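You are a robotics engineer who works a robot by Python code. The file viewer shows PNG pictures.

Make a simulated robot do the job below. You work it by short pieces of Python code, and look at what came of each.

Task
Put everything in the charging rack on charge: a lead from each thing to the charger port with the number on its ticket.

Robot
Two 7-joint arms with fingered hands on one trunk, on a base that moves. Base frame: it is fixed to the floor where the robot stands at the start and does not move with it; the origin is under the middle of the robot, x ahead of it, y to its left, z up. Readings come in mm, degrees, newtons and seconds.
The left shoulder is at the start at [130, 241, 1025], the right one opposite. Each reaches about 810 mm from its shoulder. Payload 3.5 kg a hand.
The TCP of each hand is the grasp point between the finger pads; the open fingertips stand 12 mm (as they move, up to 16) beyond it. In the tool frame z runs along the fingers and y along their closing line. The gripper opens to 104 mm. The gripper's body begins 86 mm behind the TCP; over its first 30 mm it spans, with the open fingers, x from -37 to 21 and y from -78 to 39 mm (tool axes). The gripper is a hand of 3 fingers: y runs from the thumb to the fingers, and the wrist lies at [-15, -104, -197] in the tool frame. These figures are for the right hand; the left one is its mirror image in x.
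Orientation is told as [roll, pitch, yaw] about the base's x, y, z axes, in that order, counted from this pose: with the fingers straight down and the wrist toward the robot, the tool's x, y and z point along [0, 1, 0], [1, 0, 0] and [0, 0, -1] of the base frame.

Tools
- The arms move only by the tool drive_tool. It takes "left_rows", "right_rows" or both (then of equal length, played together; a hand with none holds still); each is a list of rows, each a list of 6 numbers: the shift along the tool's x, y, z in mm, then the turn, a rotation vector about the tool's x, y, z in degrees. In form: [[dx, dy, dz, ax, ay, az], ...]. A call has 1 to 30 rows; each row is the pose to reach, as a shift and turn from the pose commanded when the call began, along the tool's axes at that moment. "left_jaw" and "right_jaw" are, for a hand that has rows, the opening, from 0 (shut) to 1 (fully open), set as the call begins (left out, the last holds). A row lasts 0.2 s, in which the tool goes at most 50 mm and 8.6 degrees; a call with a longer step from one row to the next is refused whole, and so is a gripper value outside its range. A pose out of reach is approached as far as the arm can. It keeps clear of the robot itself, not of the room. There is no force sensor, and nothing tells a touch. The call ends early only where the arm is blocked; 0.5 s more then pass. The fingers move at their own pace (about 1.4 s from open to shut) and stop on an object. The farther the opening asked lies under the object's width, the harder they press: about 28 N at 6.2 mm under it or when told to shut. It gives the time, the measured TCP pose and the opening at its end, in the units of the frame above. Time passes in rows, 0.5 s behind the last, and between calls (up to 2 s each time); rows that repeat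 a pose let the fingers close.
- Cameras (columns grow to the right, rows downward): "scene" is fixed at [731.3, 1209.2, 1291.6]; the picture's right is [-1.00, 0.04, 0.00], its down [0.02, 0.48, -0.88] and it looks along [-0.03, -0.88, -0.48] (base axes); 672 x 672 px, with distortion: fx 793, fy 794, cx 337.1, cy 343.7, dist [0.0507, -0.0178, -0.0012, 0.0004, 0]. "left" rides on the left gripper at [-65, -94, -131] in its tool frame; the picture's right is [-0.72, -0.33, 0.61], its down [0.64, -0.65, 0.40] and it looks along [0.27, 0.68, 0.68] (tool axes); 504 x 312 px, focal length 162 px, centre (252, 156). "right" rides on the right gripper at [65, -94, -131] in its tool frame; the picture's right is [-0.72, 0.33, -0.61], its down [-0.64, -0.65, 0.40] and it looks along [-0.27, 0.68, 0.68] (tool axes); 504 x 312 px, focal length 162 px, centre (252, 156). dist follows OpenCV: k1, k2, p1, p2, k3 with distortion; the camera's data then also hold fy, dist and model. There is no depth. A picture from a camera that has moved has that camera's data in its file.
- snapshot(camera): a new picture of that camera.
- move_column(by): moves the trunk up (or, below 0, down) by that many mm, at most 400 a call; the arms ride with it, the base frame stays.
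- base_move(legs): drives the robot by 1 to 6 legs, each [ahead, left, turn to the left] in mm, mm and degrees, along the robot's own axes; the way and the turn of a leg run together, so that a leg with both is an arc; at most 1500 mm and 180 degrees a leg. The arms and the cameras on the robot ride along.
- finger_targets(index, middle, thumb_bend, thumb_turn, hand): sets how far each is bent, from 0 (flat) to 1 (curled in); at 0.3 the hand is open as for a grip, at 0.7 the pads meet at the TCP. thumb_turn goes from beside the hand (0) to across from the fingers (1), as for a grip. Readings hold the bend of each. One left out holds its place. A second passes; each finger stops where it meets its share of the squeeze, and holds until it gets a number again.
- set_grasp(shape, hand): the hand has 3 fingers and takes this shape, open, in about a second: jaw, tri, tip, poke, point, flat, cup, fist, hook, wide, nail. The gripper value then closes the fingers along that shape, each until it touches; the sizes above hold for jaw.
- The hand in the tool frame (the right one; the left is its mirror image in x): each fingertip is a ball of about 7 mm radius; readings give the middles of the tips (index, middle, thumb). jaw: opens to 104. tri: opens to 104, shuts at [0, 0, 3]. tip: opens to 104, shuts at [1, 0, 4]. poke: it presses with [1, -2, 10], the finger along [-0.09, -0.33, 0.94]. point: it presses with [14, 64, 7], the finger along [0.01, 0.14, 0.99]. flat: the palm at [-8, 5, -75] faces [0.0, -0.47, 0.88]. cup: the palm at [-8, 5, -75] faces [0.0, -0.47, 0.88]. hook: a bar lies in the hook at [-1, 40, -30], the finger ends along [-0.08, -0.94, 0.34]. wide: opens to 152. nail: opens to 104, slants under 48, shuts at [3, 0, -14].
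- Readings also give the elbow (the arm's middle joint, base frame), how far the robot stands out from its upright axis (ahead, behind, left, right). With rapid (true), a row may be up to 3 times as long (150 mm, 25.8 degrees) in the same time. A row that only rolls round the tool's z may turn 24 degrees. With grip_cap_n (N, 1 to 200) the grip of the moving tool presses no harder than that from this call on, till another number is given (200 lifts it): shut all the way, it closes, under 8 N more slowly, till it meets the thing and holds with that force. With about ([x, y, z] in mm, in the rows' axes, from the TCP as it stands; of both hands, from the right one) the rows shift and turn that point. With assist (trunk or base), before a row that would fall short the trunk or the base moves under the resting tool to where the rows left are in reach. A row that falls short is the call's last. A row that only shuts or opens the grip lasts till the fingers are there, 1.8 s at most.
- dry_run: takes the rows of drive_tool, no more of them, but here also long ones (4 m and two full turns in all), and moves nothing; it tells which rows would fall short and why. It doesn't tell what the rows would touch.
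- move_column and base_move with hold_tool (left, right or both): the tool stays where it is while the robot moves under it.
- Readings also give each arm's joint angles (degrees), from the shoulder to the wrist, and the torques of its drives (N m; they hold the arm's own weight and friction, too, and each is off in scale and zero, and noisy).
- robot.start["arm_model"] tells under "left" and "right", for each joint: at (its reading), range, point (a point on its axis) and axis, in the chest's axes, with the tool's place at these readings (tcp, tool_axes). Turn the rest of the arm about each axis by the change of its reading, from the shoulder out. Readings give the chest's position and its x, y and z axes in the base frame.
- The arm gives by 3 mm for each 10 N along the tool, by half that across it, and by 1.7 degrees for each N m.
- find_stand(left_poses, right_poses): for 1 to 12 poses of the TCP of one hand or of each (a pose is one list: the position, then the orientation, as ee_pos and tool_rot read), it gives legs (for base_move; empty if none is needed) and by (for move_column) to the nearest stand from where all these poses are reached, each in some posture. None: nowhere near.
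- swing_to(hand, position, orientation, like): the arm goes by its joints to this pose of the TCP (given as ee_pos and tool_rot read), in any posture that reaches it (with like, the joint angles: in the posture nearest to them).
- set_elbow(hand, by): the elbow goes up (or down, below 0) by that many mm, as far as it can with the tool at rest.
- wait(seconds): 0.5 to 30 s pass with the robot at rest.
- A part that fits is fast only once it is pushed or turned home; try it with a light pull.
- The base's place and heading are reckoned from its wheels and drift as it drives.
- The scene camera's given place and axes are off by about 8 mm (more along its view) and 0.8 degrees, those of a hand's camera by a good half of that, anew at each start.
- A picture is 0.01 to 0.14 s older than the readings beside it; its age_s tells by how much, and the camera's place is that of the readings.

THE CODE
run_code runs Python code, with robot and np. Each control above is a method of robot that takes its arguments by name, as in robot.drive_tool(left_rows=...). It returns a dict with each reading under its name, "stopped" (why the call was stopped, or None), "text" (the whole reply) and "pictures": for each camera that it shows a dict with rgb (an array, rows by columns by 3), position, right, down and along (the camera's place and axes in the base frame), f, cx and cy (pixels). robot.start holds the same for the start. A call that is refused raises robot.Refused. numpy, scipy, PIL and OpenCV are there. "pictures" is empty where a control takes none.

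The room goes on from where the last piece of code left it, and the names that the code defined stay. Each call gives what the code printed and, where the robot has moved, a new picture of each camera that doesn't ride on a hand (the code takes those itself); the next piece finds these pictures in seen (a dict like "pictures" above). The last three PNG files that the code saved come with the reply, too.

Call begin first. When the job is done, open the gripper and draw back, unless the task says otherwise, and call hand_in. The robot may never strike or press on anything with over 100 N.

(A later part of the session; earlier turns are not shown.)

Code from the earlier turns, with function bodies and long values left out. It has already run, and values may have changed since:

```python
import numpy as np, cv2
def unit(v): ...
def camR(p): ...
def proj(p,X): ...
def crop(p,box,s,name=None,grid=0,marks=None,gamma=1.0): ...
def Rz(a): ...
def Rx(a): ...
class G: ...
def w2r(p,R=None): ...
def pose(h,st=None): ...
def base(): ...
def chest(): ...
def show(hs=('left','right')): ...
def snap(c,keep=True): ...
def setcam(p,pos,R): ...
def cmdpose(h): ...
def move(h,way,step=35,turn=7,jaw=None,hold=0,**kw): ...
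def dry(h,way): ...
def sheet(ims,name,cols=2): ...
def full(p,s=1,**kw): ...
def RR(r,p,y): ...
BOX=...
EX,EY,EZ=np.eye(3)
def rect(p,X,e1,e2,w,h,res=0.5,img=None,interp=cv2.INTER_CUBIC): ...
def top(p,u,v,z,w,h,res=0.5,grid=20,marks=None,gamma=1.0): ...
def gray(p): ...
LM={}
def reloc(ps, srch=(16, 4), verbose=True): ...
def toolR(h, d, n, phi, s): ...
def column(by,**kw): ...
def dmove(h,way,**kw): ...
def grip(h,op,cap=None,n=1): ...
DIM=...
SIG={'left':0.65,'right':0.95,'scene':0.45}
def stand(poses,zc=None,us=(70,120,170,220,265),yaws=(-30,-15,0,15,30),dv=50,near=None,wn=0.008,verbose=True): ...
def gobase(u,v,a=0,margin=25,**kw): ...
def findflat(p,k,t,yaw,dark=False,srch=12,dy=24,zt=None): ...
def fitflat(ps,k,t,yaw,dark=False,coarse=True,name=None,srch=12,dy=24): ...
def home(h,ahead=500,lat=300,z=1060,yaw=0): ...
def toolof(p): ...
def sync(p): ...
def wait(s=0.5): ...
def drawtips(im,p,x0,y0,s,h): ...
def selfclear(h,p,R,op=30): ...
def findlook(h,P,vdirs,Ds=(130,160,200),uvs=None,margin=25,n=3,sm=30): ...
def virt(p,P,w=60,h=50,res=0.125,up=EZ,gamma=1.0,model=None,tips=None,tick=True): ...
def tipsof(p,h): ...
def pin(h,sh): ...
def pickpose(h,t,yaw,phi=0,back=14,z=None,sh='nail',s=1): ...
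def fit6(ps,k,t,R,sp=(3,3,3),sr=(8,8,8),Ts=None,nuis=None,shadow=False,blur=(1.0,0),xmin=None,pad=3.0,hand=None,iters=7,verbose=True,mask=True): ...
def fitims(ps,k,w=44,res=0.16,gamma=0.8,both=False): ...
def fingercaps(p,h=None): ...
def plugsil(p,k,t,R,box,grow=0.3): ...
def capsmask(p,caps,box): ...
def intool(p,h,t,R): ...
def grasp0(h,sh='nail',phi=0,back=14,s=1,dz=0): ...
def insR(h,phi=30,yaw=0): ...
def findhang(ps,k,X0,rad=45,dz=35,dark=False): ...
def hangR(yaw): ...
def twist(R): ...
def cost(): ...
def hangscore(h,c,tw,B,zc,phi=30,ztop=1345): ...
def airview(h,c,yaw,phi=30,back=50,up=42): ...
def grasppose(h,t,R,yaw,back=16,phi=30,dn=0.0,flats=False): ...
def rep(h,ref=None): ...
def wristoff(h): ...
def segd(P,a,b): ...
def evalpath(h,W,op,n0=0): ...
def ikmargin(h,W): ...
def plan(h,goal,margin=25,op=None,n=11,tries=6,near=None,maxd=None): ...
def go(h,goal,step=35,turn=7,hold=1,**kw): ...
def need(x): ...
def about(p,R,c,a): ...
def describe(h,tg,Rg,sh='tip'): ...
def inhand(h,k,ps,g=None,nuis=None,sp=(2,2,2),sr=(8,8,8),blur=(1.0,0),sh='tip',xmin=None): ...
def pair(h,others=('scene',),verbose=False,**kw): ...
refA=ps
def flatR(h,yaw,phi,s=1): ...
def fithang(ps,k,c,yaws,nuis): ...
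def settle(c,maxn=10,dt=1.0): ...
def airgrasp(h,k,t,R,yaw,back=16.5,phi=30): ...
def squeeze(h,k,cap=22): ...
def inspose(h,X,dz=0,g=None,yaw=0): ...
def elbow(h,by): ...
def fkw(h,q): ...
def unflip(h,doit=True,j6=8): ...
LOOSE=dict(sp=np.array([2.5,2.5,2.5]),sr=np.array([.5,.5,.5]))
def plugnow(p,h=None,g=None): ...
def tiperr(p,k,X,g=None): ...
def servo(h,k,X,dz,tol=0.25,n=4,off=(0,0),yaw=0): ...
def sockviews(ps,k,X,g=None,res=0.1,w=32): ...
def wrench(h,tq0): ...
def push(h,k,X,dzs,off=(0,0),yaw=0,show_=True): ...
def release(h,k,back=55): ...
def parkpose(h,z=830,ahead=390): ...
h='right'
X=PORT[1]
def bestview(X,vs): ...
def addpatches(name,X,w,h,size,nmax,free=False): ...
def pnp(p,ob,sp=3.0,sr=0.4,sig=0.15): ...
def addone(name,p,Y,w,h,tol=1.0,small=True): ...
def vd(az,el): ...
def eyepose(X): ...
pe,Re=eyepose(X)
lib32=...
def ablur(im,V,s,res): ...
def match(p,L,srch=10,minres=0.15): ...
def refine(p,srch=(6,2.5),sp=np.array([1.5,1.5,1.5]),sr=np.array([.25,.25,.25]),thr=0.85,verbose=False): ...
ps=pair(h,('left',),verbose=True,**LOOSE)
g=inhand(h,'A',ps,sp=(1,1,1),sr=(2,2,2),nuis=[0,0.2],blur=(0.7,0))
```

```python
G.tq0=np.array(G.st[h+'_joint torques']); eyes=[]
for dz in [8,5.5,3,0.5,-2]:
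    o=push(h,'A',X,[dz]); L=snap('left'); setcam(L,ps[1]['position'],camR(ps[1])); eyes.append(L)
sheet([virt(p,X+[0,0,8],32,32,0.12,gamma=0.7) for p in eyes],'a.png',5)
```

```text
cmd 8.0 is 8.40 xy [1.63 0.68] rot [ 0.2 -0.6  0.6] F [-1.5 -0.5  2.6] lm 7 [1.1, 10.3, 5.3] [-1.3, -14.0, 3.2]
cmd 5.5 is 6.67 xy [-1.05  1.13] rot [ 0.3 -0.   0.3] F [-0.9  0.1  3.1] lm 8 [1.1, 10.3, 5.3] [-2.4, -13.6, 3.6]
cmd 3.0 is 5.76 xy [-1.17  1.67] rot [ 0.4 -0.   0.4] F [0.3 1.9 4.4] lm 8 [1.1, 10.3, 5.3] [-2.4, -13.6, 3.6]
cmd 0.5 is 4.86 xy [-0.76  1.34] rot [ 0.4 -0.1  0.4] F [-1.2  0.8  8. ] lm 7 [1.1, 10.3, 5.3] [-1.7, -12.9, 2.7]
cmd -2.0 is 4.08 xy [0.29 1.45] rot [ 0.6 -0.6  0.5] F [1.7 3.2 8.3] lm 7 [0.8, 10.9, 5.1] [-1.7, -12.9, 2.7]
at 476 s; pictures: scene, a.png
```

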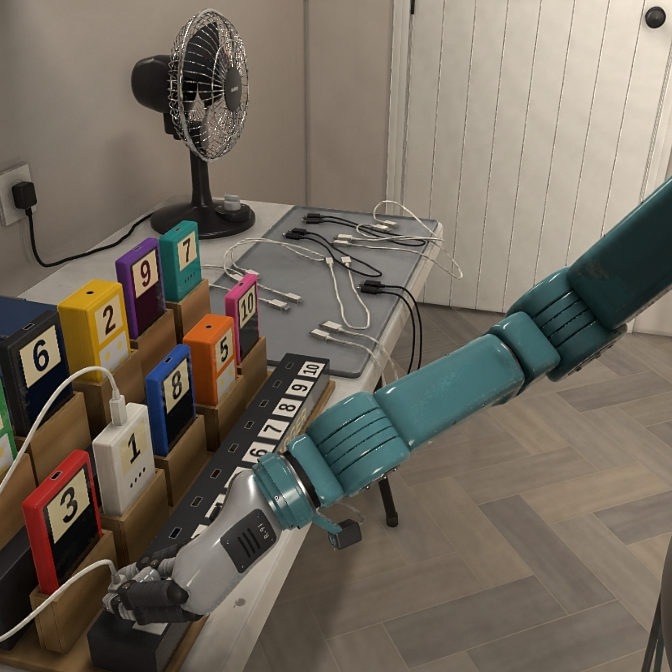

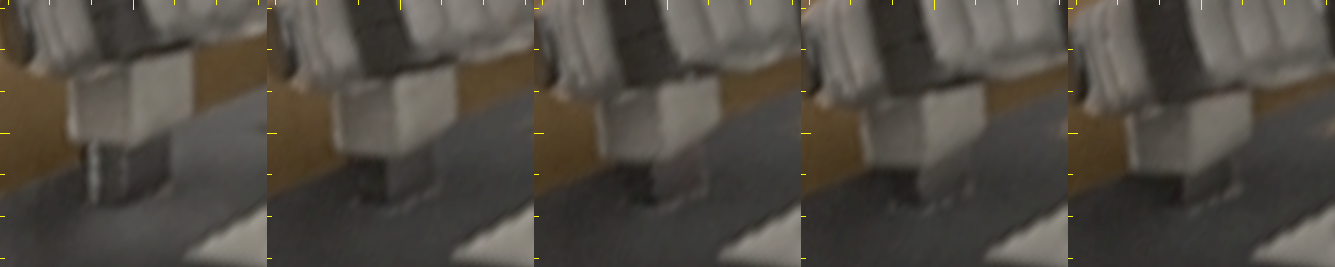

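```python
eyes=[]
for dz in [-4,-6,-8,-10]:
    o=push(h,'A',X,[dz],off=(0,-1)); L=snap('left'); setcam(L,ps[1]['position'],camR(ps[1])); eyes.append(L)
    if plugnow(o[0])[0][2]-X[2]<-0.6: break
sheet([virt(p,X+[0,0,8],32,32,0.12,gamma=0.7) for p in eyes],'a.png',5)
```

```text
cmd -4.0 is 3.23 xy [0.2  1.22] rot [ 0.6 -0.6  0.5] F [-1.2 -0.1 12. ] lm 7 [0.8, 10.9, 5.1] [-1.3, -13.2, 2.4]
cmd -6.0 is -0.09 xy [0.36 0.39] rot [ 0.6 -0.6  0.4] F [-1.  -1.5 10.1] lm 7 [0.8, 10.9, 5.1] [1.8, -13.4, 2.7]
SHORT right [ 0.  -2.6  8.1] [ 0.5  0.7 -0.2] []
cmd -8.0 is -0.74 xy [0.91 0.6 ] rot [ 0.5 -0.8  0.4] F [-2.1 -2.6 13.2] lm 6 [0.8, 10.9, 5.1] [-0.1, -13.3, 3.2]
at 479 s; pictures: scene, a.png
```

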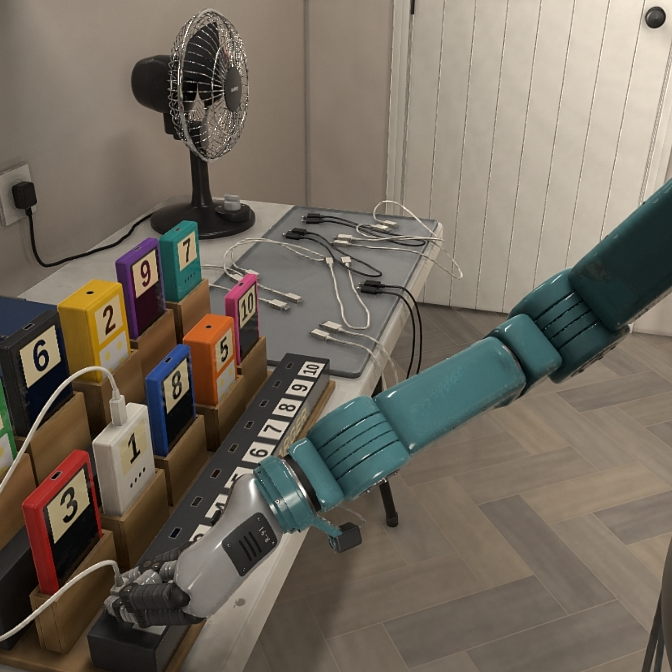

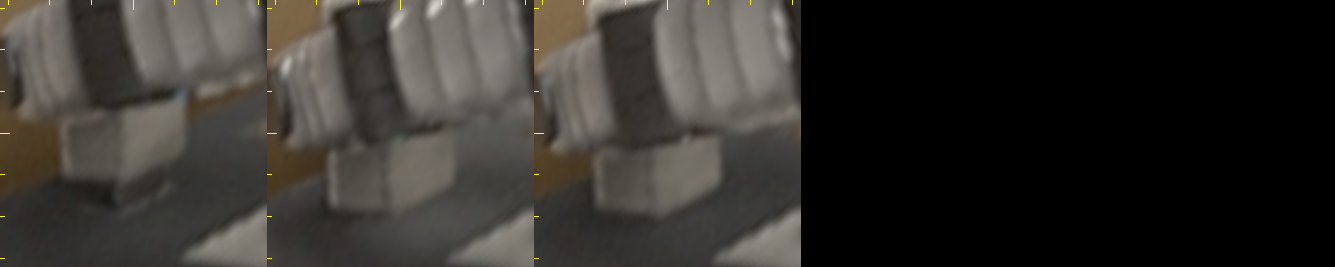

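```python
src=open('lib3.py').read(); i0=src.index('def cmdpose'); i1=src.index('def dry')
lib33="G.tol=16\n"+src[i0:i1].replace("np.linalg.norm(pc-p)<12","np.linalg.norm(pc-p)<G.tol+4").replace("np.linalg.norm(p-p0)>8 or","np.linalg.norm(p-p0)>G.tol or 'out of reach' in r['text'] or")
open('lib33.py','w').write(lib33); exec(lib33)
G.cmd[h]=w2r(*inspose(h,X+[0,-1,0],-8))
eyes=[]
for dz in [-1,3,0.5]:
    o=push(h,'A',X,[dz],off=(0,-0.5)); L=snap('left'); setcam(L,ps[1]['position'],camR(ps[1])); eyes.append(L)
pb=release(h,'A'); L=snap('left'); setcam(L,ps[1]['position'],camR(ps[1])); eyes.append(L)
sheet([virt(p,X+[0,0,12],40,40,0.14,gamma=0.7) for p in eyes],'a.png',4)
need(dmove('left',(pe+[-40,150,40],Re)))
p,R=cmdpose(h); need(dmove(h,(p+[-30,-60,130],R)))
need(go('left',home('left',470,330,1060)))
need(go('right',home('right',470,300,1100))); show()
```

```text
cmd -1.0 is 0.65 xy [ 0.29 -0.08] rot [ 0.3 -0.3  0.4] F [0.9 0.4 3.8] lm 6 [0.8, 10.9, 5.1] [1.3, -12.7, 2.4]
cmd 3.0 is 1.65 xy [ 0.08 -0.32] rot [0.2 0.  0.4] F [ 1.1  1.2 -2.6] lm 7 [0.8, 10.9, 5.1] [1.9, -13.6, 2.9]
cmd 0.5 is 1.38 xy [ 0.31 -0.51] rot [ 0.2 -0.2  0.3] F [-2.2 -2.2  2.5] lm 7 [0.8, 10.9, 5.1] [1.9, -13.6, 2.9]
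left [ 528.4 1253.6 1059.9] rpy [0.1 0.1 0.4] open 5.8 q [78, 75, -50, 124, 70, -85, 46]
right [ 529.8  618.4 1099.8] rpy [ 0.2 -0.2  0.3] open 27.2 q [63, 48, -16, 124, 58, -116, 38]
base [ 58.3 921.1   0.2] chest [ 112.  921. 1180.] t 499.5
at 500 s; pictures: scene, a.png
```

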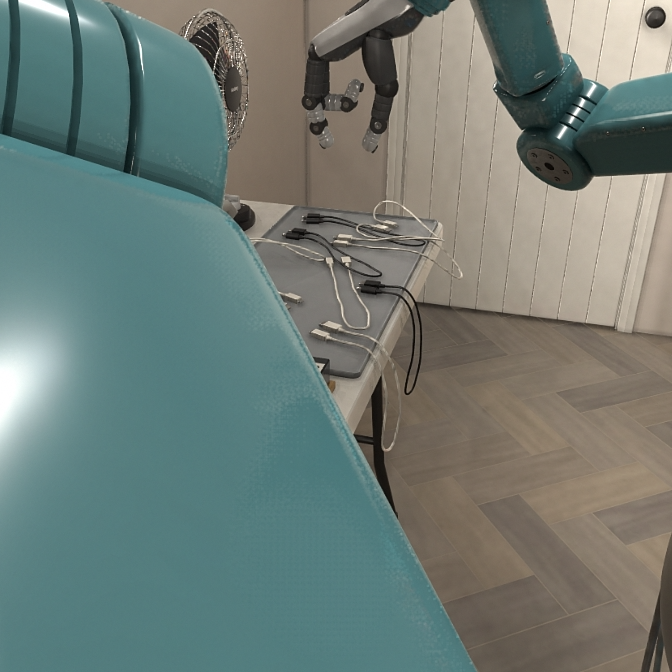

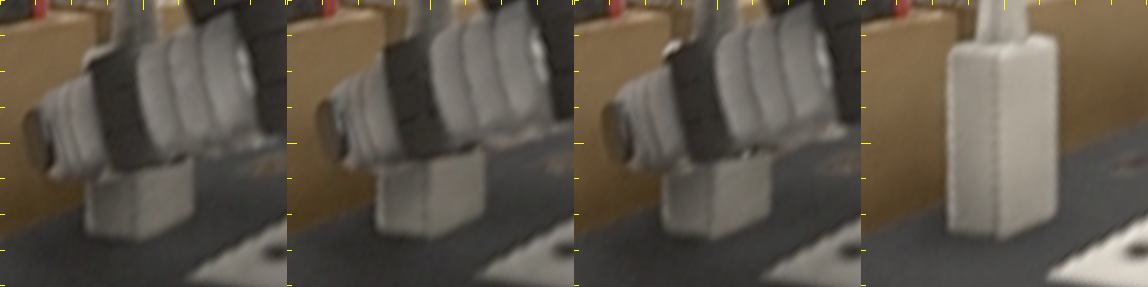

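```python
lib34=r'''
G.done=[1]
def tippose(h,t,yaw,phi=30,back=16.5,zc=None):
    # zc: height of the pinch point; default: thumb nail just on the mat
    R=flatR(h,yaw,phi); c=np.array(t,float)-back*(Rz(yaw)@EX); c[2]=G.zmat+8.3*np.cos(np.radians(phi))+4.5*np.sin(np.radians(phi)) if zc is None else zc
    return c-R@pin(h,'tip'),R
def flatR(h,yaw,phi,s=1): return toolR(h,Rz(yaw)@EX,EZ,phi,s)
'''
open('lib34.py','w').write(lib34); exec(lib34)
print(tippose('left',(800,420,746),21)[0])
for phi in [20,30]:
  for zc in [1100,1180]:
    print(phi,zc,end=' '); stand([('right',*tippose('right',(637,353,746),-22,phi))],zc,us=(70,130,190,250),yaws=(-45,-30,-15,0),wn=0.004,near=(100,420,0))
```

```text
[782.01 413.63 755.21]
20 1100 stand [ 70.   909.44 -15.  ] score 26.4 best 26.9 [[24, 30, 25, 21, 20]]
20 1180 stand [ 70.   909.44   0.  ] score 30.5 best 31.2 [[18, 23, 29, 33, 30]]
30 1100 stand [ 70.   909.69 -15.  ] score 24.7 best 26.2 [[10, 18, 26, 24, 24]]
30 1180 stand [190.   909.69 -30.  ] score 31.7 best 31.7 [[7, 17, 27, 34, 34]]
at 500 s; pictures: none, as the robot has not moved
```

```python
BOX['plug1']=((600,850,780),(760,1080,990))
h='right'; tA,yA=np.array([637,353,746.]),-22; tC,yC=np.array([646,381,746.]),-22
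need(go('left',home('left',430,330,1180)))
B=stand([('right',*tippose(h,tA,yA,28))],us=(100,150,190),yaws=(-30,-20,-10),wn=0.004,dv=40)
need(gobase(*B))
pp,Rp=tippose(h,tA,yA,28); d=Rz(yA)@EX
need(go(h,(pp+[0,0,45]-d*45,Rp),hold=2)); grip(h,21,n=3); show()
Rr=snap(h); reloc([Rr])
tA,yA=fitflat([Rr],'A',tA,yA); ims=G.ims; tC,yC=fitflat([Rr],'C',tC,yC); sheet(ims+G.ims+[crop(Rr,(120,100,330,260),2)],'a.png',3)
```

```text
stand [190.   889.64 -30.  ] score 30.1 best 30.1 [[8, 17, 27, 31, 32]]
left [ 726.3  963.2 1181.3] rpy [  0.2   0.  -29.7] open 5.8 q [96, 69, -42, 120, 83, -105, 45]
right [578.2 376.4 798.8] rpy [  27.9    0.  -112. ] open 20.0 q [40, 19, -41, 87, -11, -96, 123]
base [186.4 887.3 -29.7] chest [ 234.  862. 1181.] t 511.4
right no landmarks
reloc: no landmarks
flat A [634.5 357.6 746. ] -20.3 ncc 0.93 dx [0.1 0.3 1.7] [0.05]
flat C [644.7 386.9 746. ] -19.6 ncc 0.94 dx [0.3 0.4 2.4] [0.075]
at 511 s; pictures: scene, a.png
```

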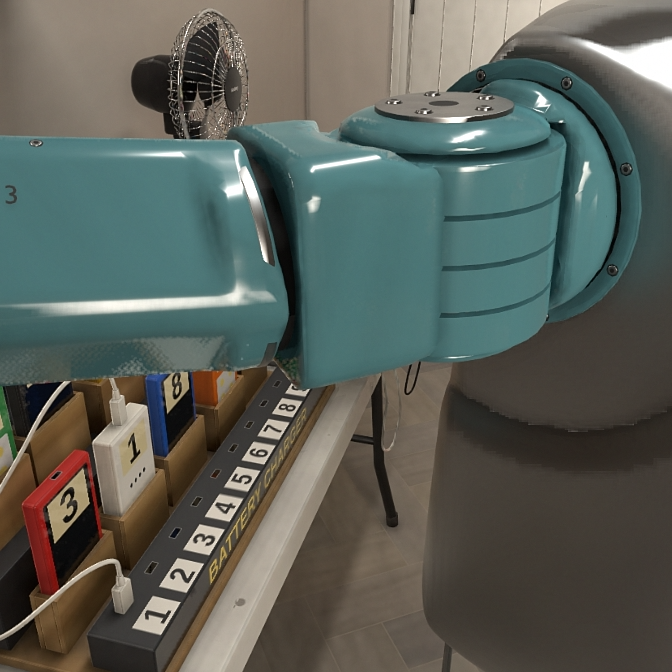

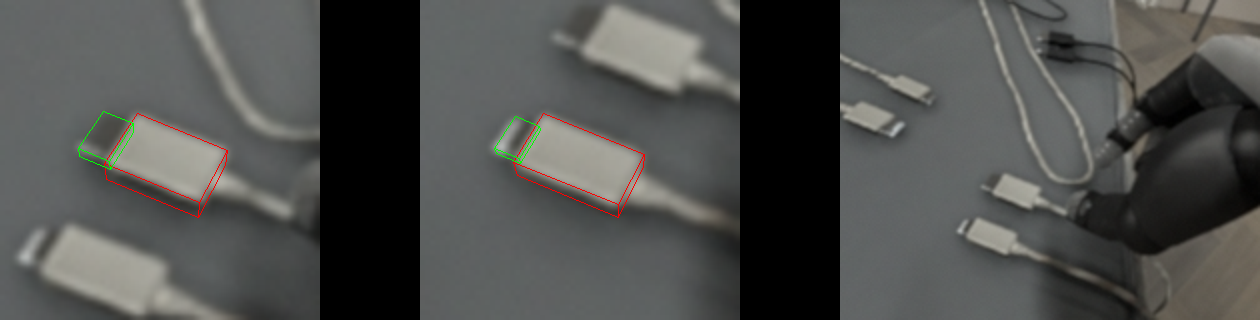

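```python
lib35=r'''
def zf(h,ref): return 'dz %.1f F %.1f'%(pose(h)[0][2]-ref[2],wrench(h,G.tq0)[2])
def touchdown(h,pp,Rp):
    need(move(h,[(pp+[0,0,24],Rp)],step=25)); need(move(h,[(pp+[0,0,11],Rp)],step=7,hold=1)); G.tq0=np.array(G.st[h+'_joint torques']); o=[zf(h,pp)]; pa=snap(h)
    for dz in [6,3,0,-2]:
        need(move(h,[(pp+[0,0,dz],Rp)],step=2.5,hold=1)); o.append(zf(h,pp))
    print(o); return pa,snap(h)
def owncrop(p,s=4.0,g=0.7): return crop(p,(205,135,285,215) if p['cam']=='right' else (219,135,299,215),s,gamma=g)
'''
open('lib35.py','w').write(lib35); exec(lib35)
sync(Rr); pp,Rp=tippose(h,tA,yA,28)
pa,pb=touchdown(h,pp,Rp)
grip(h,0,cap=4,n=7); rep(h); pc=snap(h)
need(move(h,[(pp+[0,0,16],Rp)],step=4,hold=1)); rep(h); pd=snap(h)
sheet([owncrop(p) for p in (pa,pb,pc,pd)],'a.png',4)
```

```text
['dz 10.8 F -0.0', 'dz 4.7 F -0.5', 'dz 2.7 F -0.7', 'dz 1.4 F 1.9', 'dz 1.1 F 6.8']
right  op 11.8 [0.8, 13.5, 3.7] [0.6, -14.4, 3.2]
right  op 11.1 [0.0, 13.7, 3.9] [0.2, -13.5, 2.9]
at 520 s; pictures: scene, a.png
```

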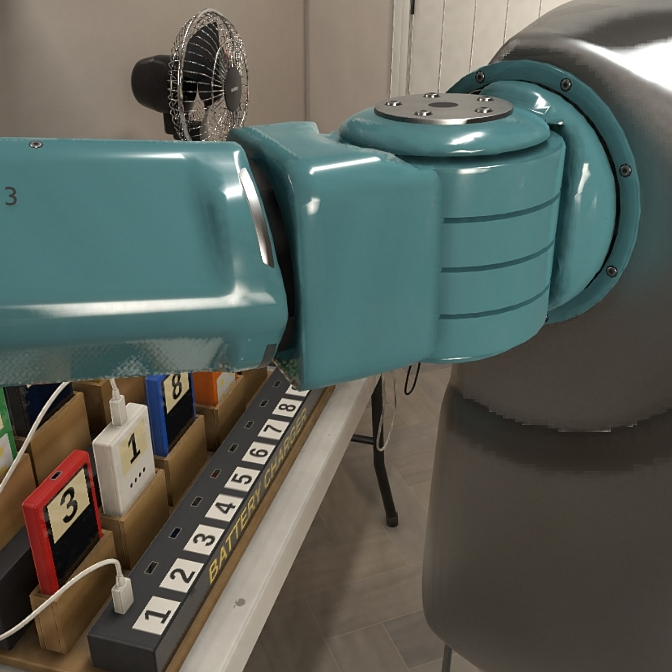

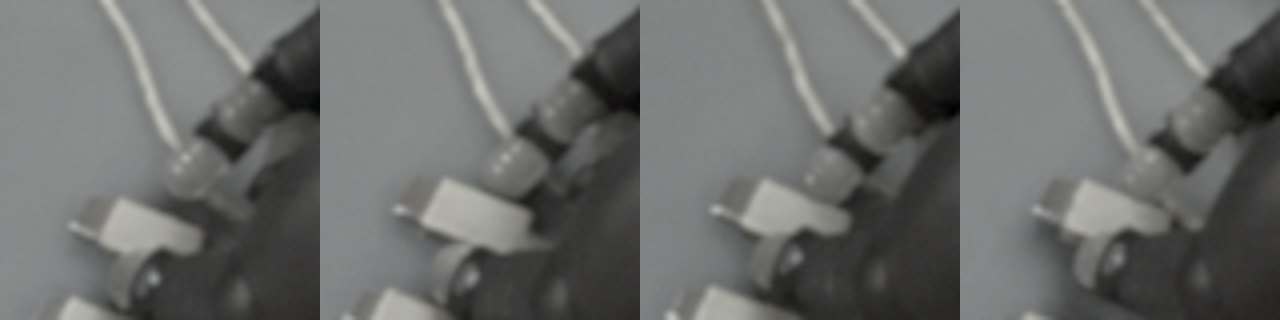

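```python
t1,y1=fitflat([pc],'A',tA,yA,coarse=False); G.g[h]=intool(pc,h,t1,Rz(y1)); describe(h,*G.g[h]); ims=G.ims
tP,yP=fitflat([pd],'C',tC,yC,srch=6,dy=12); ims+=G.ims
g1=inhand(h,'A',[pd],sp=(0.7,0.4,0.7),sr=(2,8,2),blur=(1,0))
lib36=r'''
def placepose(h,t,R,g=None):
    tg,Rg=g or G.g[h]; Rt=R@Rg.T; return np.array(t,float)-Rt@tg,Rt
def nslide(h,k,p,g0):
    # the plug can only have slid along its own thickness
    tg,Rg=fit6([p],k,g0[0],g0[1],sp=(0.5,0.25,5),sr=(2,3,3),Ts=[toolof(p)],hand=h,blur=(1.5,0),verbose=False); describe(h,tg,Rg); return tg,Rg
'''
open('lib36.py','w').write(lib36); exec(lib36)
g0=G.g[h]; tgt=tP+[0,0,8.6]+Rz(yP)@[2,0,0]
p2,R2=placepose(h,tgt,Rz(yP)); print(p2-pp)
need(move(h,[(p2+[0,0,7],R2)],step=8,hold=1)); G.tq0=np.array(G.st[h+'_joint torques']); pe_=snap(h)
grip(h,0,cap=2,n=2); o=[]
for dz in [0,-3,-6]:
    need(move(h,[(p2+[0,0,dz],R2)],step=2.5,hold=1)); p=snap(h); o.append(p); print(dz,zf(h,p2),end=' '); g=nslide(h,'A',p,g0)
sheet(ims+[owncrop(p) for p in [pe_]+o],'a.png',3)
```

```text
flat A [635.7 358.  746. ] -22.5 ncc 0 dx [ 1.2  0.4 -2.3] [0.054]
right pinch at (back,w,n) [16.2 -0.7  6.4] rot (twist,pitch,yaw) [-0.1 -1.4 -2.4] tip in tool [18.28 -0.21 21.24]
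flat C [644.6 389.5 746. ] -17.1 ncc 0.7 dx [-1.8  0.5 -0.5] [0.069]
fit A dx [-0.1  0.  -0.  -0.3 -0.7  0.2] sd [0.46 0.34 0.59 1.85 5.25 1.84] [0.057]
right pinch at (back,w,n) [16.  -0.7  6.6] rot (twist,pitch,yaw) [-0.4 -2.1 -2.2] tip in tool [18.25 -0.25 21.12]
[11.71 29.4   9.2 ]
0 dz 1.0 F 2.8 right pinch at (back,w,n) [16.2 -0.5  5.5] rot (twist,pitch,yaw) [-0.2 -1.2 -1.7] tip in tool [18.61 -0.3  20.52]
-3 dz -1.0 F 4.0 right pinch at (back,w,n) [16.1 -0.4  3.7] rot (twist,pitch,yaw) [-0.3 -1.3 -1.1] tip in tool [19.41 -0.37 18.83]
-6 dz -6.3 F 0.6 right pinch at (back,w,n) [16.  -0.2 -1.1] rot (twist,pitch,yaw) [ 0.  -1.4 -0.9] tip in tool [21.63 -0.38 14.56]
at 526 s; pictures: scene, a.png
```

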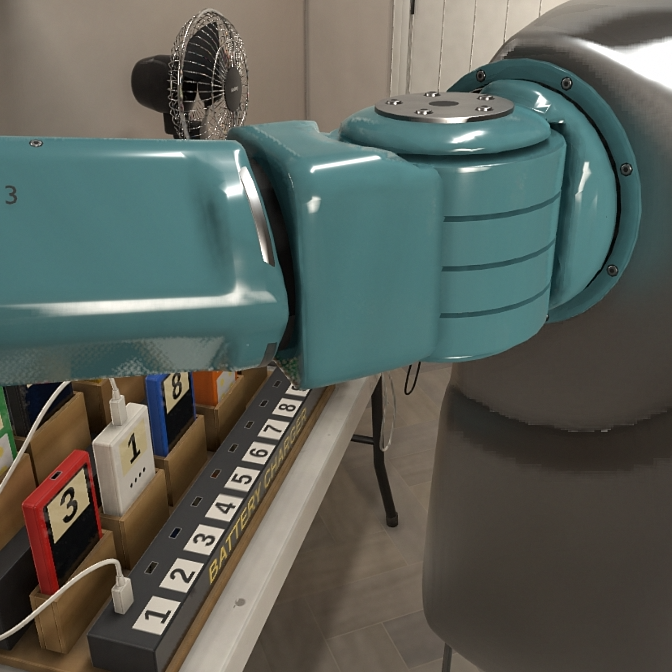

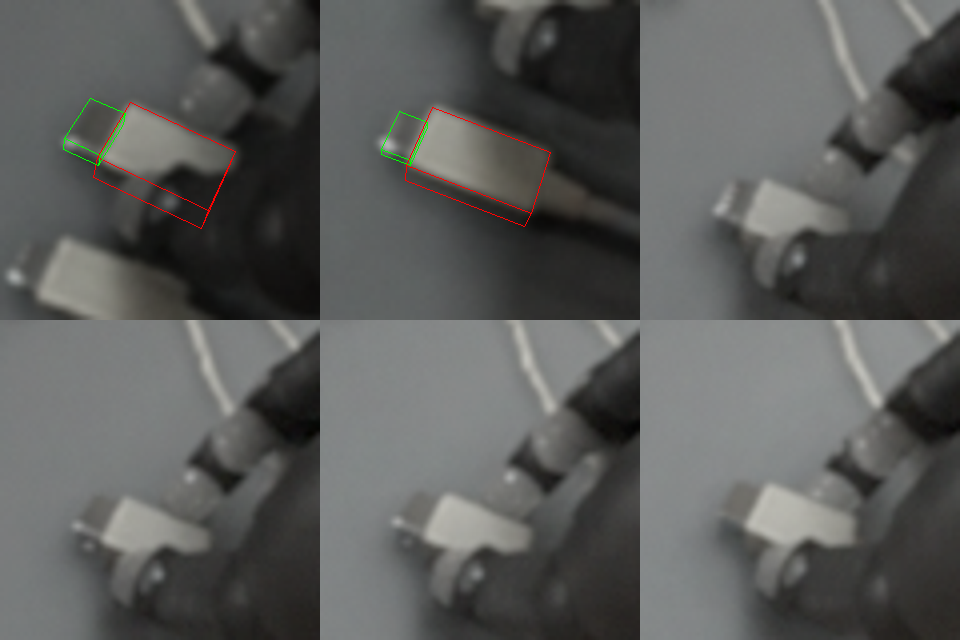

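```python
G.g[h]=g; grip(h,0,cap=5,n=3)
need(move(h,[(p2+[0,0,12],R2)],step=5,hold=1))
G.ims=[]; squeeze(h,'A'); sheet(G.ims,'a.png',2)
need(dmove(h,(p2+[0,0,120],R2),step=15,margin=0))
W=plan(h,((640,380,1080),Rz(-20)@RR(15,0,0))); print(W is not None)
if W: need(move(h,W,step=25))
show()
```

```text
right  op 5.4 [0.5, 10.6, 4.1] [2.3, -10.5, 3.6]
fit A dx [-0.2 -0.2  1.5  1.5  0.1  0.9] sd [0.45 0.47 0.99 2.97 2.88 3.57] [0.047]
right pinch at (back,w,n) [15.8  0.1 -2.6] rot (twist,pitch,yaw) [ 1.5 -1.3  0. ] tip in tool [22.16 -0.34 13.21]
True
left [ 726.9  961.7 1181.1] rpy [  0.2   0.  -29.7] open 5.8 q [96, 69, -42, 120, 83, -106, 45]
right [ 638.7  380.7 1080.4] rpy [ 15.1  -0.1 -20.1] open 5.3 q [79, 30, -34, 77, 58, -88, 22]
base [186.4 887.3 -29.7] chest [ 233.  861. 1181.] t 538.3
at 539 s; pictures: scene, a.png
```

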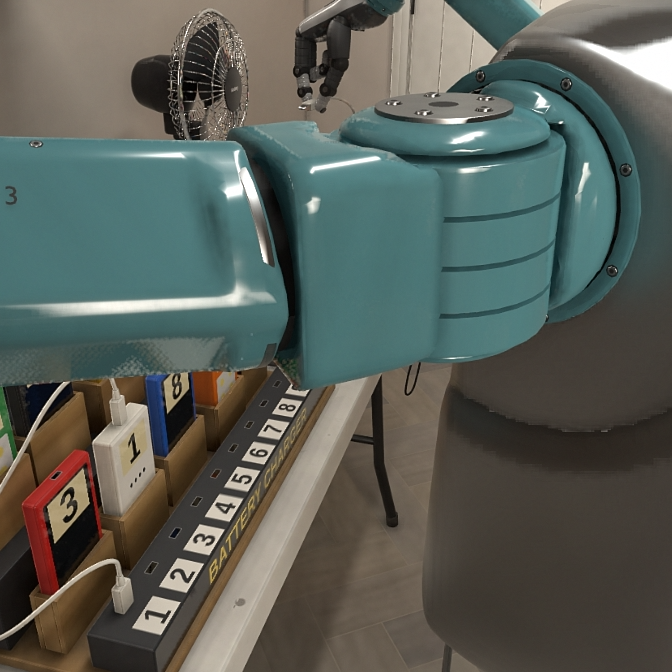

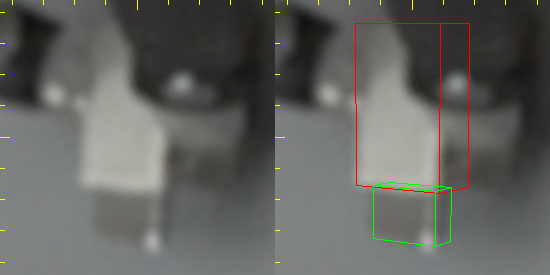

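```python
Rr=snap(h); g=nslide(h,'A',Rr,G.g[h]); ims=fitims([Rr],'A',both=True)
need(go(h,((640,340,1200),RR(35,0,0)),step=25))
need(gobase(110,640,0,hold_tool='right')); need(gobase(50,400,0,hold_tool='right')); column(1232-chest()[0][2]); show()
need(go(h,((622,365,1465),RR(75,0,0)),step=25))
Rr=snap(h); g=nslide(h,'A',Rr,G.g[h]); ims+=fitims([Rr],'A',both=True); sheet(ims,'a.png',4)
L=snap('left'); reloc([L]); settle(np.array([637,345,1000.]))
```

```text
right pinch at (back,w,n) [15.7 -0.  -3.9] rot (twist,pitch,yaw) [ 1.4 -2.1 -0.4] tip in tool [22.86 -0.23 11.74]
plan: dry fails [ 25.  25.  25.  25.  25.  25.  25.  25.  18. -99. -99.] right hand would fall short: row 9, 10, 11 (row 9: the arm is stretched; short by 6.0 mm and 1.0 degrees; no clear posture reaches the last pose from here; it does with the base 100.0 mm ahead and 0.0 to the left; it does with the
Traceback (most recent call last):
  File "code114", line 3, in <module>
    need(go(h,((640,340,1200),RR(35,0,0)),step=25))
    ~~~~^^^^^^^^^^^^^^^^^^^^^^^^^^^^^^^^^^^^^^^^^^^
RuntimeError: step failed
at 539 s; pictures: scene
```

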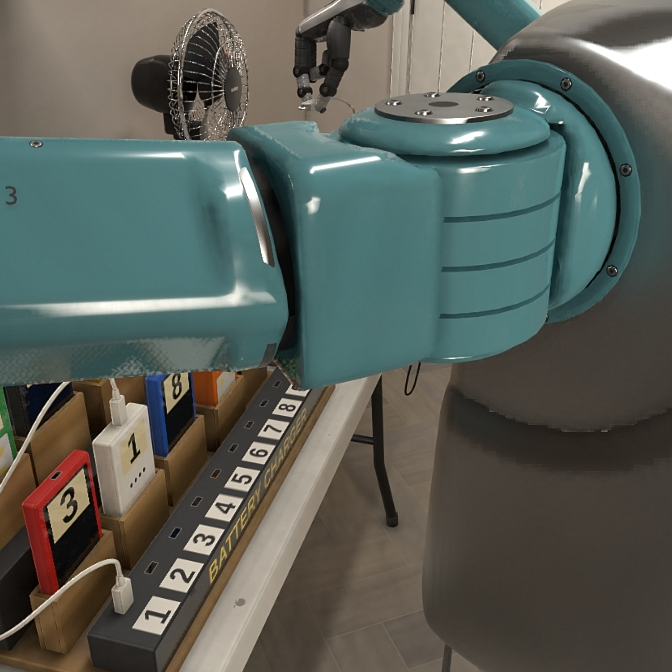

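```python
wait(1); Rn=snap(h); rep(h)
sq=[p for p in G.pics if p['cam']=='right' and 527<p['st']['time']<536]
lst=[refA[0],o[2]]+sq+[Rr,Rn]; print([p['st']['time'] for p in lst])
sheet([crop(p,(215,150,275,205),4.6,gamma=0.7) for p in lst],'a.png',5); full(Rn,1.5).save('b.png')
```

```text
right  op 4.7 [1.4, 9.1, 3.5] [1.3, -10.2, 3.6]
[317.6, 525.6, 530.8, 538.3, 540.4]
at 540 s; pictures: scene, a.png, b.png
```

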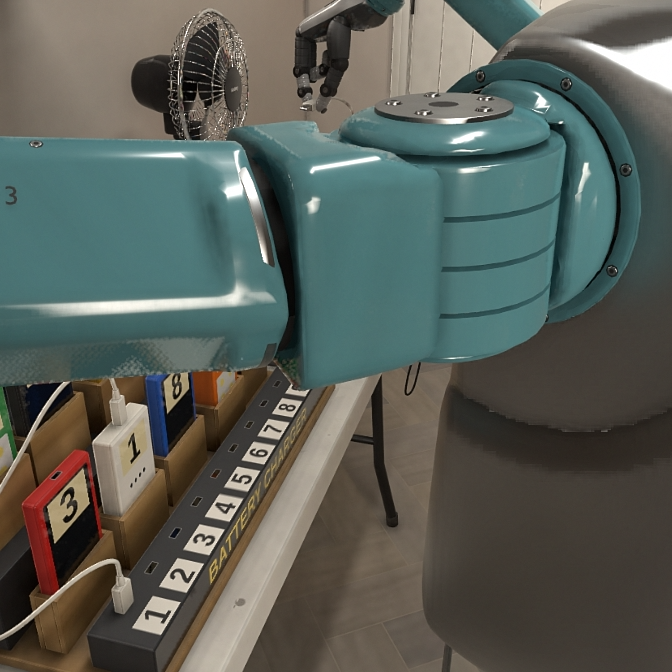

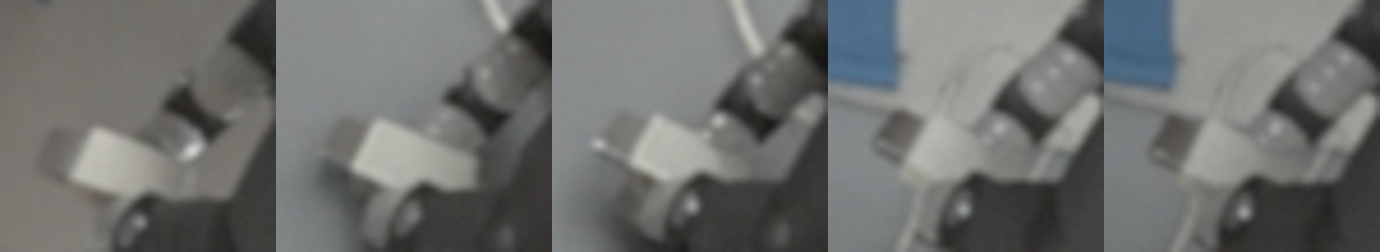

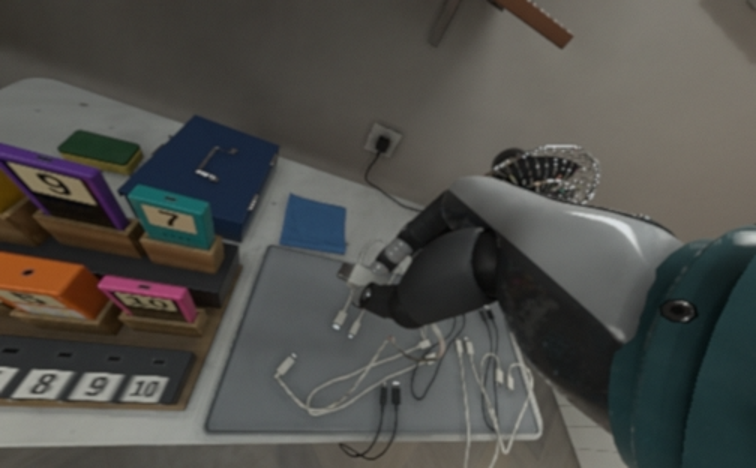

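```python
grip(h,0,cap=7,n=2); rep(h)
refine(Rn,verbose=True,**LOOSE)
sheet([top(Rn,650,370,750,200,200,0.4,20)],'a.png',1)
```

```text
right  op 5.0 [1.1, 10.1, 4.2] [1.2, -11.3, 2.9]
right dx [ 0.94 -3.44 -0.31  0.04  0.02 -0.01] lm 6/6 med 0.05
at 541 s; pictures: scene, a.png
```

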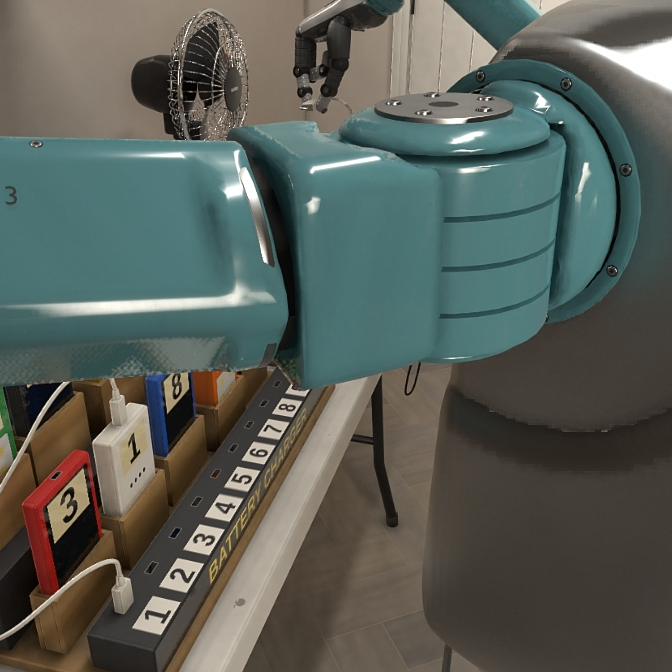

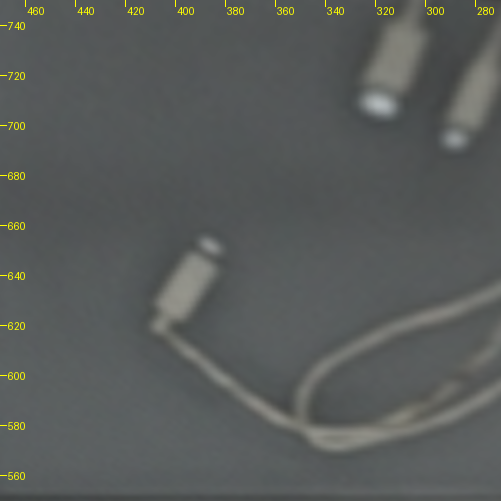

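```python
tP,yP=np.array([646,391,746.]),-28
pv,Rv=tippose(h,tP,yP,28); d=Rz(yP)@EX
need(go(h,(pv+[0,0,110]-d*20,Rv),step=25)); need(dmove(h,(pv+[0,0,45]-d*40,Rv),step=15,hold=2,margin=5))
Rr=snap(h); rep(h); tP,yP=fitflat([Rr],'C',tP,yP); ims=G.ims
g=nslide(h,'A',Rr,G.g[h]); sheet(ims+fitims([Rr],'A',both=True)+[crop(Rr,(120,100,330,260),1.5)],'a.png',4)
```

```text
right  op 4.8 [0.7, 11.4, 5.1] [1.3, -9.2, 3.1]
flat C [645.4 390.2 746. ] -41.1 ncc 0.84 dx [-1.5  0.5 -1.1] [0.056]
right pinch at (back,w,n) [15.8 -0.  -2.4] rot (twist,pitch,yaw) [ 1.5 -1.1 -0.5] tip in tool [22.04 -0.28 13.48]
at 548 s; pictures: scene, a.png
```

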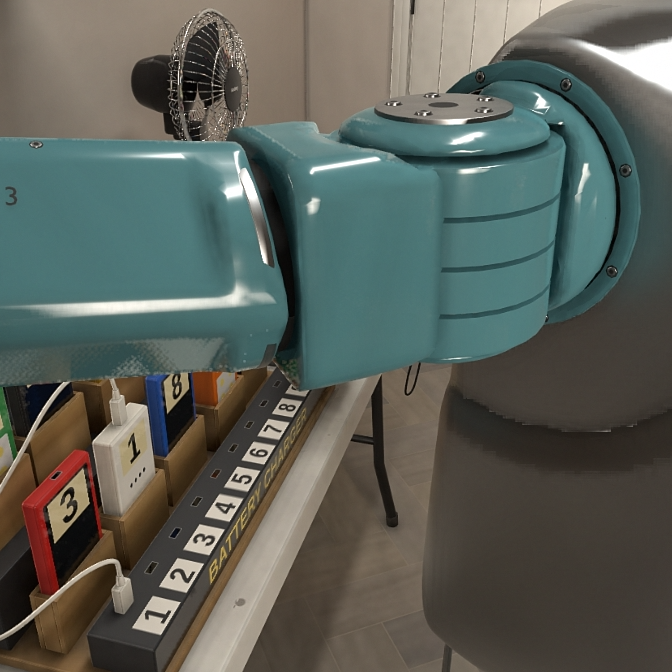

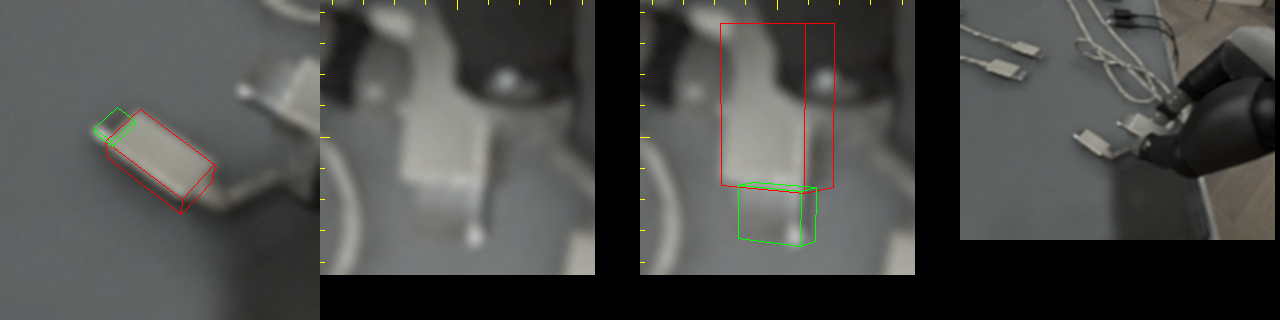

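```python
sync(Rr); yp=-35; c0=tP-13*(Rz(yP)@EX)
pp,Rp=tippose(h,c0+15*(Rz(yp)@EX),yp,28); print(dry(h,[(pp+[0,0,20],Rp),(pp,Rp)]))
need(move(h,[(pp+[0,0,25],Rp)],step=20)); need(move(h,[(pp+[0,0,8],Rp)],step=6,hold=1)); G.tq0=np.array(G.st[h+'_joint torques']); o=[snap(h)]
for dz in [4,2,0.5]:
    need(move(h,[(pp+[0,0,dz],Rp)],step=2,hold=1)); print(zf(h,pp))
o.append(snap(h)); grip(h,20,n=4); rep(h); o.append(snap(h))
need(move(h,[(pp+[0,0,6],Rp)],step=2,hold=1)); print(zf(h,pp)); o.append(snap(h))
sheet([owncrop(p) for p in o],'a.png',4)
```

```text
every row is in reach
dz 2.8 F 0.6
dz 2.2 F 2.8
dz 1.7 F 4.7
right  op 17.1 [0.7, 13.0, 3.6] [1.1, -12.4, 1.6]
dz 4.4 F 0.4
at 556 s; pictures: scene, a.png
```

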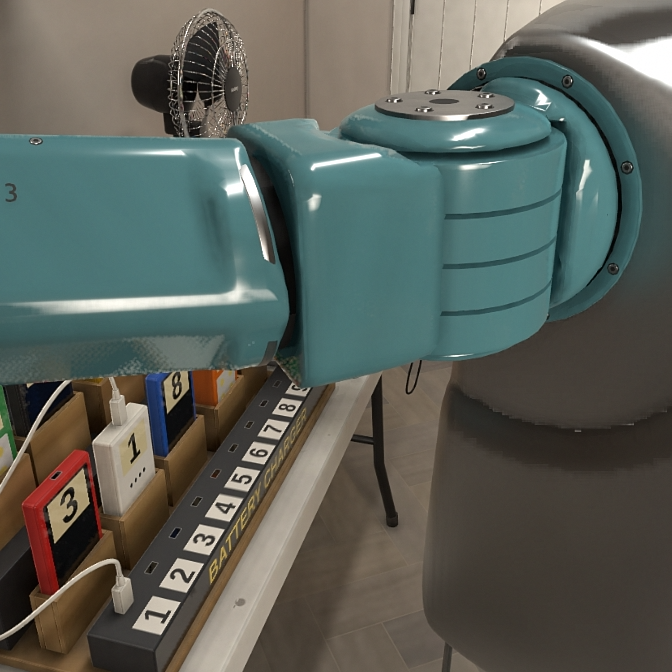

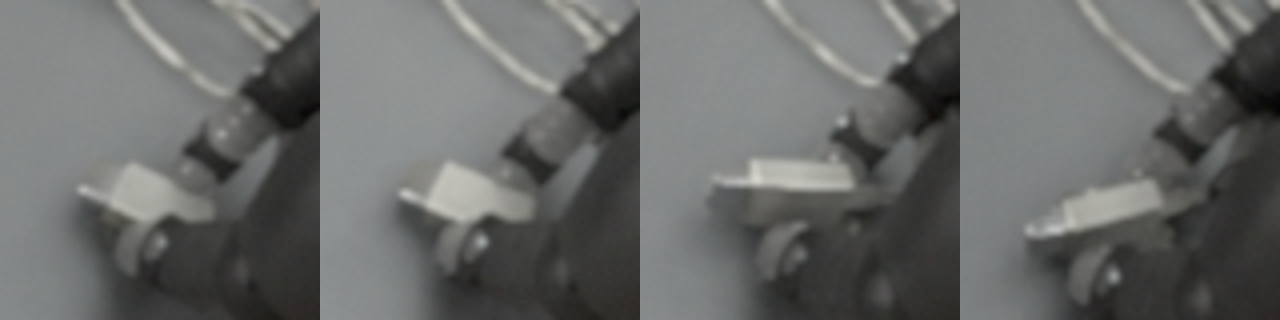

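```python
grip(h,30,n=4)
need(move(h,[(pp+[0,0,45],Rp)],step=8)); need(move(h,[(pp+[0,0,48]-45*(Rz(yp)@EX),Rp)],step=15,hold=3))
R1=snap(h)
need(dmove(h,(pp+[0,0,70]-45*(Rz(yp)@EX)-90*(Rz(yp)@EY),Rp),step=20,hold=2,margin=5)); R2_=snap(h)
sheet([top(p,635,390,752,110,110,0.25,10) for p in (R1,R2_)],'a.png',2)
```

```text
at 562 s; pictures: scene, a.png
```

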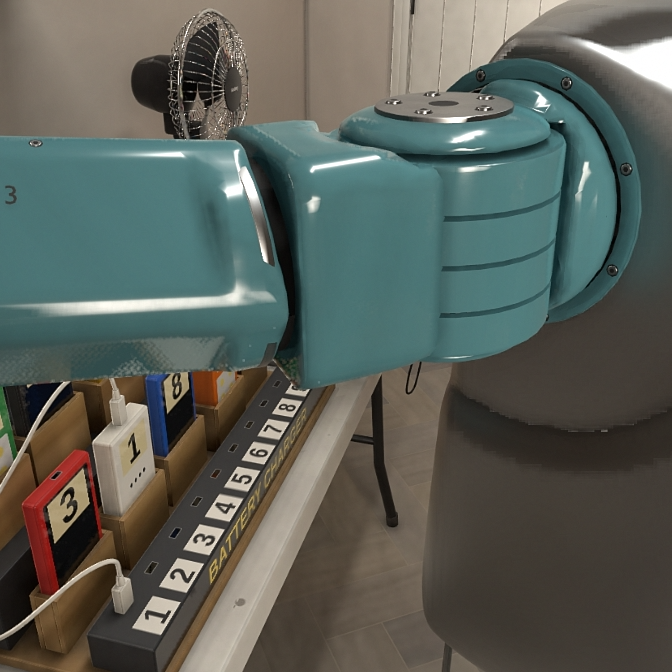

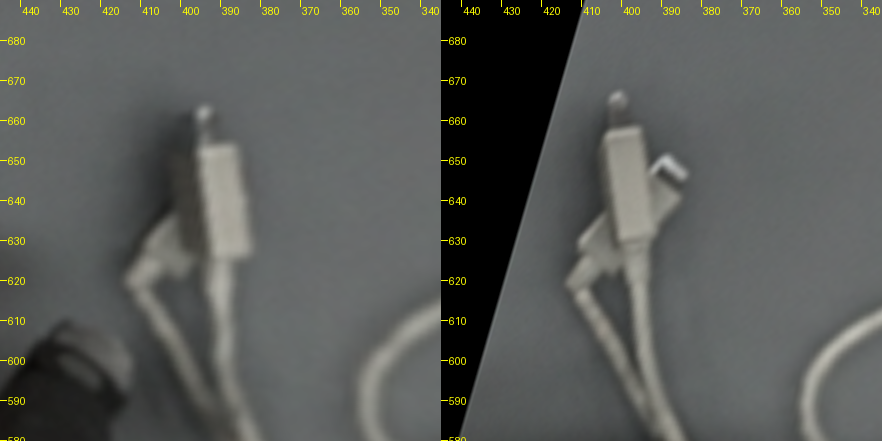

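```python
t,R=fit6([R1,R2_],'A',(655,399,759),Rz(7)@Rx(90),sp=(3,3,3),sr=(8,5,5),nuis=[0,1.5],blur=(2,1,0),shadow=False); ims=fitims([R1,R2_],'A'); yaw=np.degrees(np.arctan2(R[1,0],R[0,0])); print(t,yaw,R[:,0],R[:,1])
sync(R2_); 
pp,Rp=tippose(h,t,yaw,28,back=13,zc=t[2]+2.5); print(dry(h,[(pp+[0,0,40],Rp),(pp,Rp)]))
grip(h,20,n=2)
need(dmove(h,[(pp+[0,0,45]-40*(Rz(yaw)@EX),Rp)],step=20,hold=2,margin=5)); R3=snap(h)
t,R=fit6([R3,R2_],'A',t,R,sp=(3,3,1),sr=(8,5,5),nuis=[0,1.5],blur=(1.5,0)); ims+=fitims([R3],'A'); sync(R3); yaw=np.degrees(np.arctan2(R[1,0],R[0,0]))
pp,Rp=tippose(h,t,yaw,28,back=13,zc=t[2]+2.5); print(t,yaw)
need(move(h,[(pp+[0,0,28],Rp)],step=20)); need(move(h,[(pp,Rp)],step=6,hold=1)); o=[snap(h)]
grip(h,0,cap=4,n=8); rep(h); o.append(snap(h))
need(move(h,[(pp+[0,0,20],Rp)],step=6,hold=1)); grip(h,0,cap=12,n=4); rep(h); o.append(snap(h))
sheet(ims+[owncrop(p,3.4) for p in o],'a.png',6)
```

```text
fit A dx [-1.9  1.7 -1.5 -3.   1.1 -1.7  0.2 -1.2] sd [0.6  1.7  1.01 2.16 1.1  2.45] [0.09, 0.11]
[652.92 400.29 760.67] 8.045923764229814 [ 0.99  0.14 -0.03] [0.02 0.05 1.  ]
every row is in reach
fit A dx [-0.3 -1.2 -0.5 -0.7 -0.5 -0.5  0.7 -0.4] sd [0.78 1.58 0.67 2.17 1.09 3.06] [0.105, 0.112]
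[652.52 400.71 759.48] 7.542621851119497
right  op 1.2 [0.5, 7.8, 4.9] [0.1, -11.2, 3.0]
right  op 0.7 [0.9, 7.2, 5.3] [0.1, -11.2, 3.0]
at 572 s; pictures: scene, a.png
```

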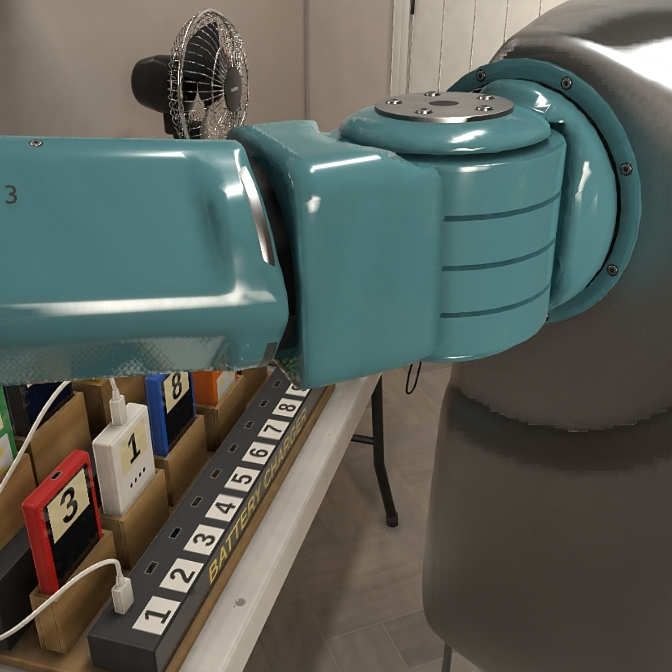

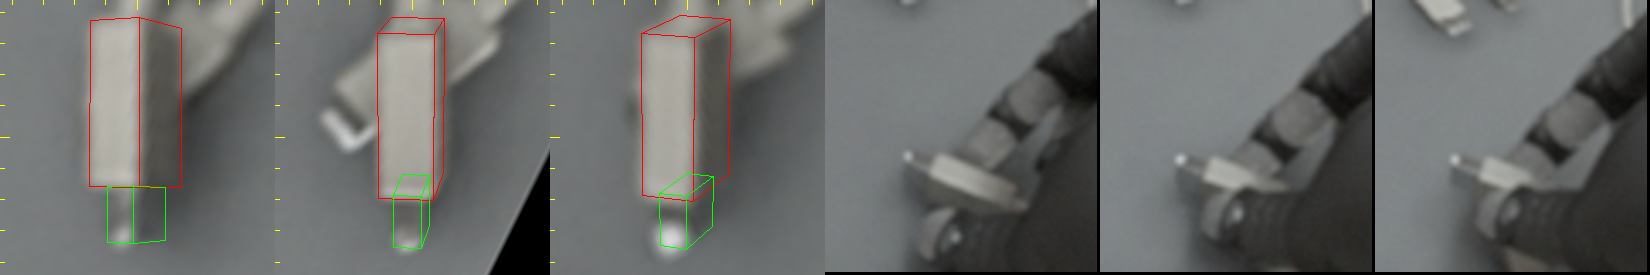

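```python
lib37=r'''
STN=(50,400); TOP={'right':((622,365,1465),RR(75,0,0)),'left':((640,335,1465),RR(-75,0,0))}
def tostation(h):
    b=base()
    if abs(b[1]-STN[1])>260:
        need(gobase(min(b[0],150),(b[1]+STN[1])/2,b[2]/2,hold_tool=h))
    need(gobase(*STN,0,hold_tool=h))
    if abs(chest()[0][2]-1232)>12: column(1232-chest()[0][2])
'''
open('lib37.py','w').write(lib37); exec(lib37)
need(dmove(h,(pp+[0,0,130],Rp),step=15,margin=0))
need(go(h,((640,380,1080),Rz(-20)@RR(15,0,0)),step=25))
tostation(h); show()
need(go(h,TOP[h],step=25))
L=snap('left'); reloc([L]); settle(np.array([637,345,1000.])); rep(h)
```

```text
left [ 478.9  726.6 1231.1] rpy [ 0.2  0.1 -0.1] open 5.8 q [84, 62, -30, 118, 77, -112, 42]
right [ 634.5  370.  1131.1] rpy [ 15.5   0.5 -20.4] open 0.7 q [71, -2, -35, 87, 13, -110, 63]
base [ 47.8 396.3  -0.4] chest [  86.  396. 1232.] t 596.4
left dx [ 1.16 -3.33  0.3  -0.02 -0.02  0.31] lm 15/15 med 0.08
settled after 2
right  op 0.7 [0.9, 7.2, 5.3] [1.8, -11.0, 3.5]
at 605 s; pictures: scene
```

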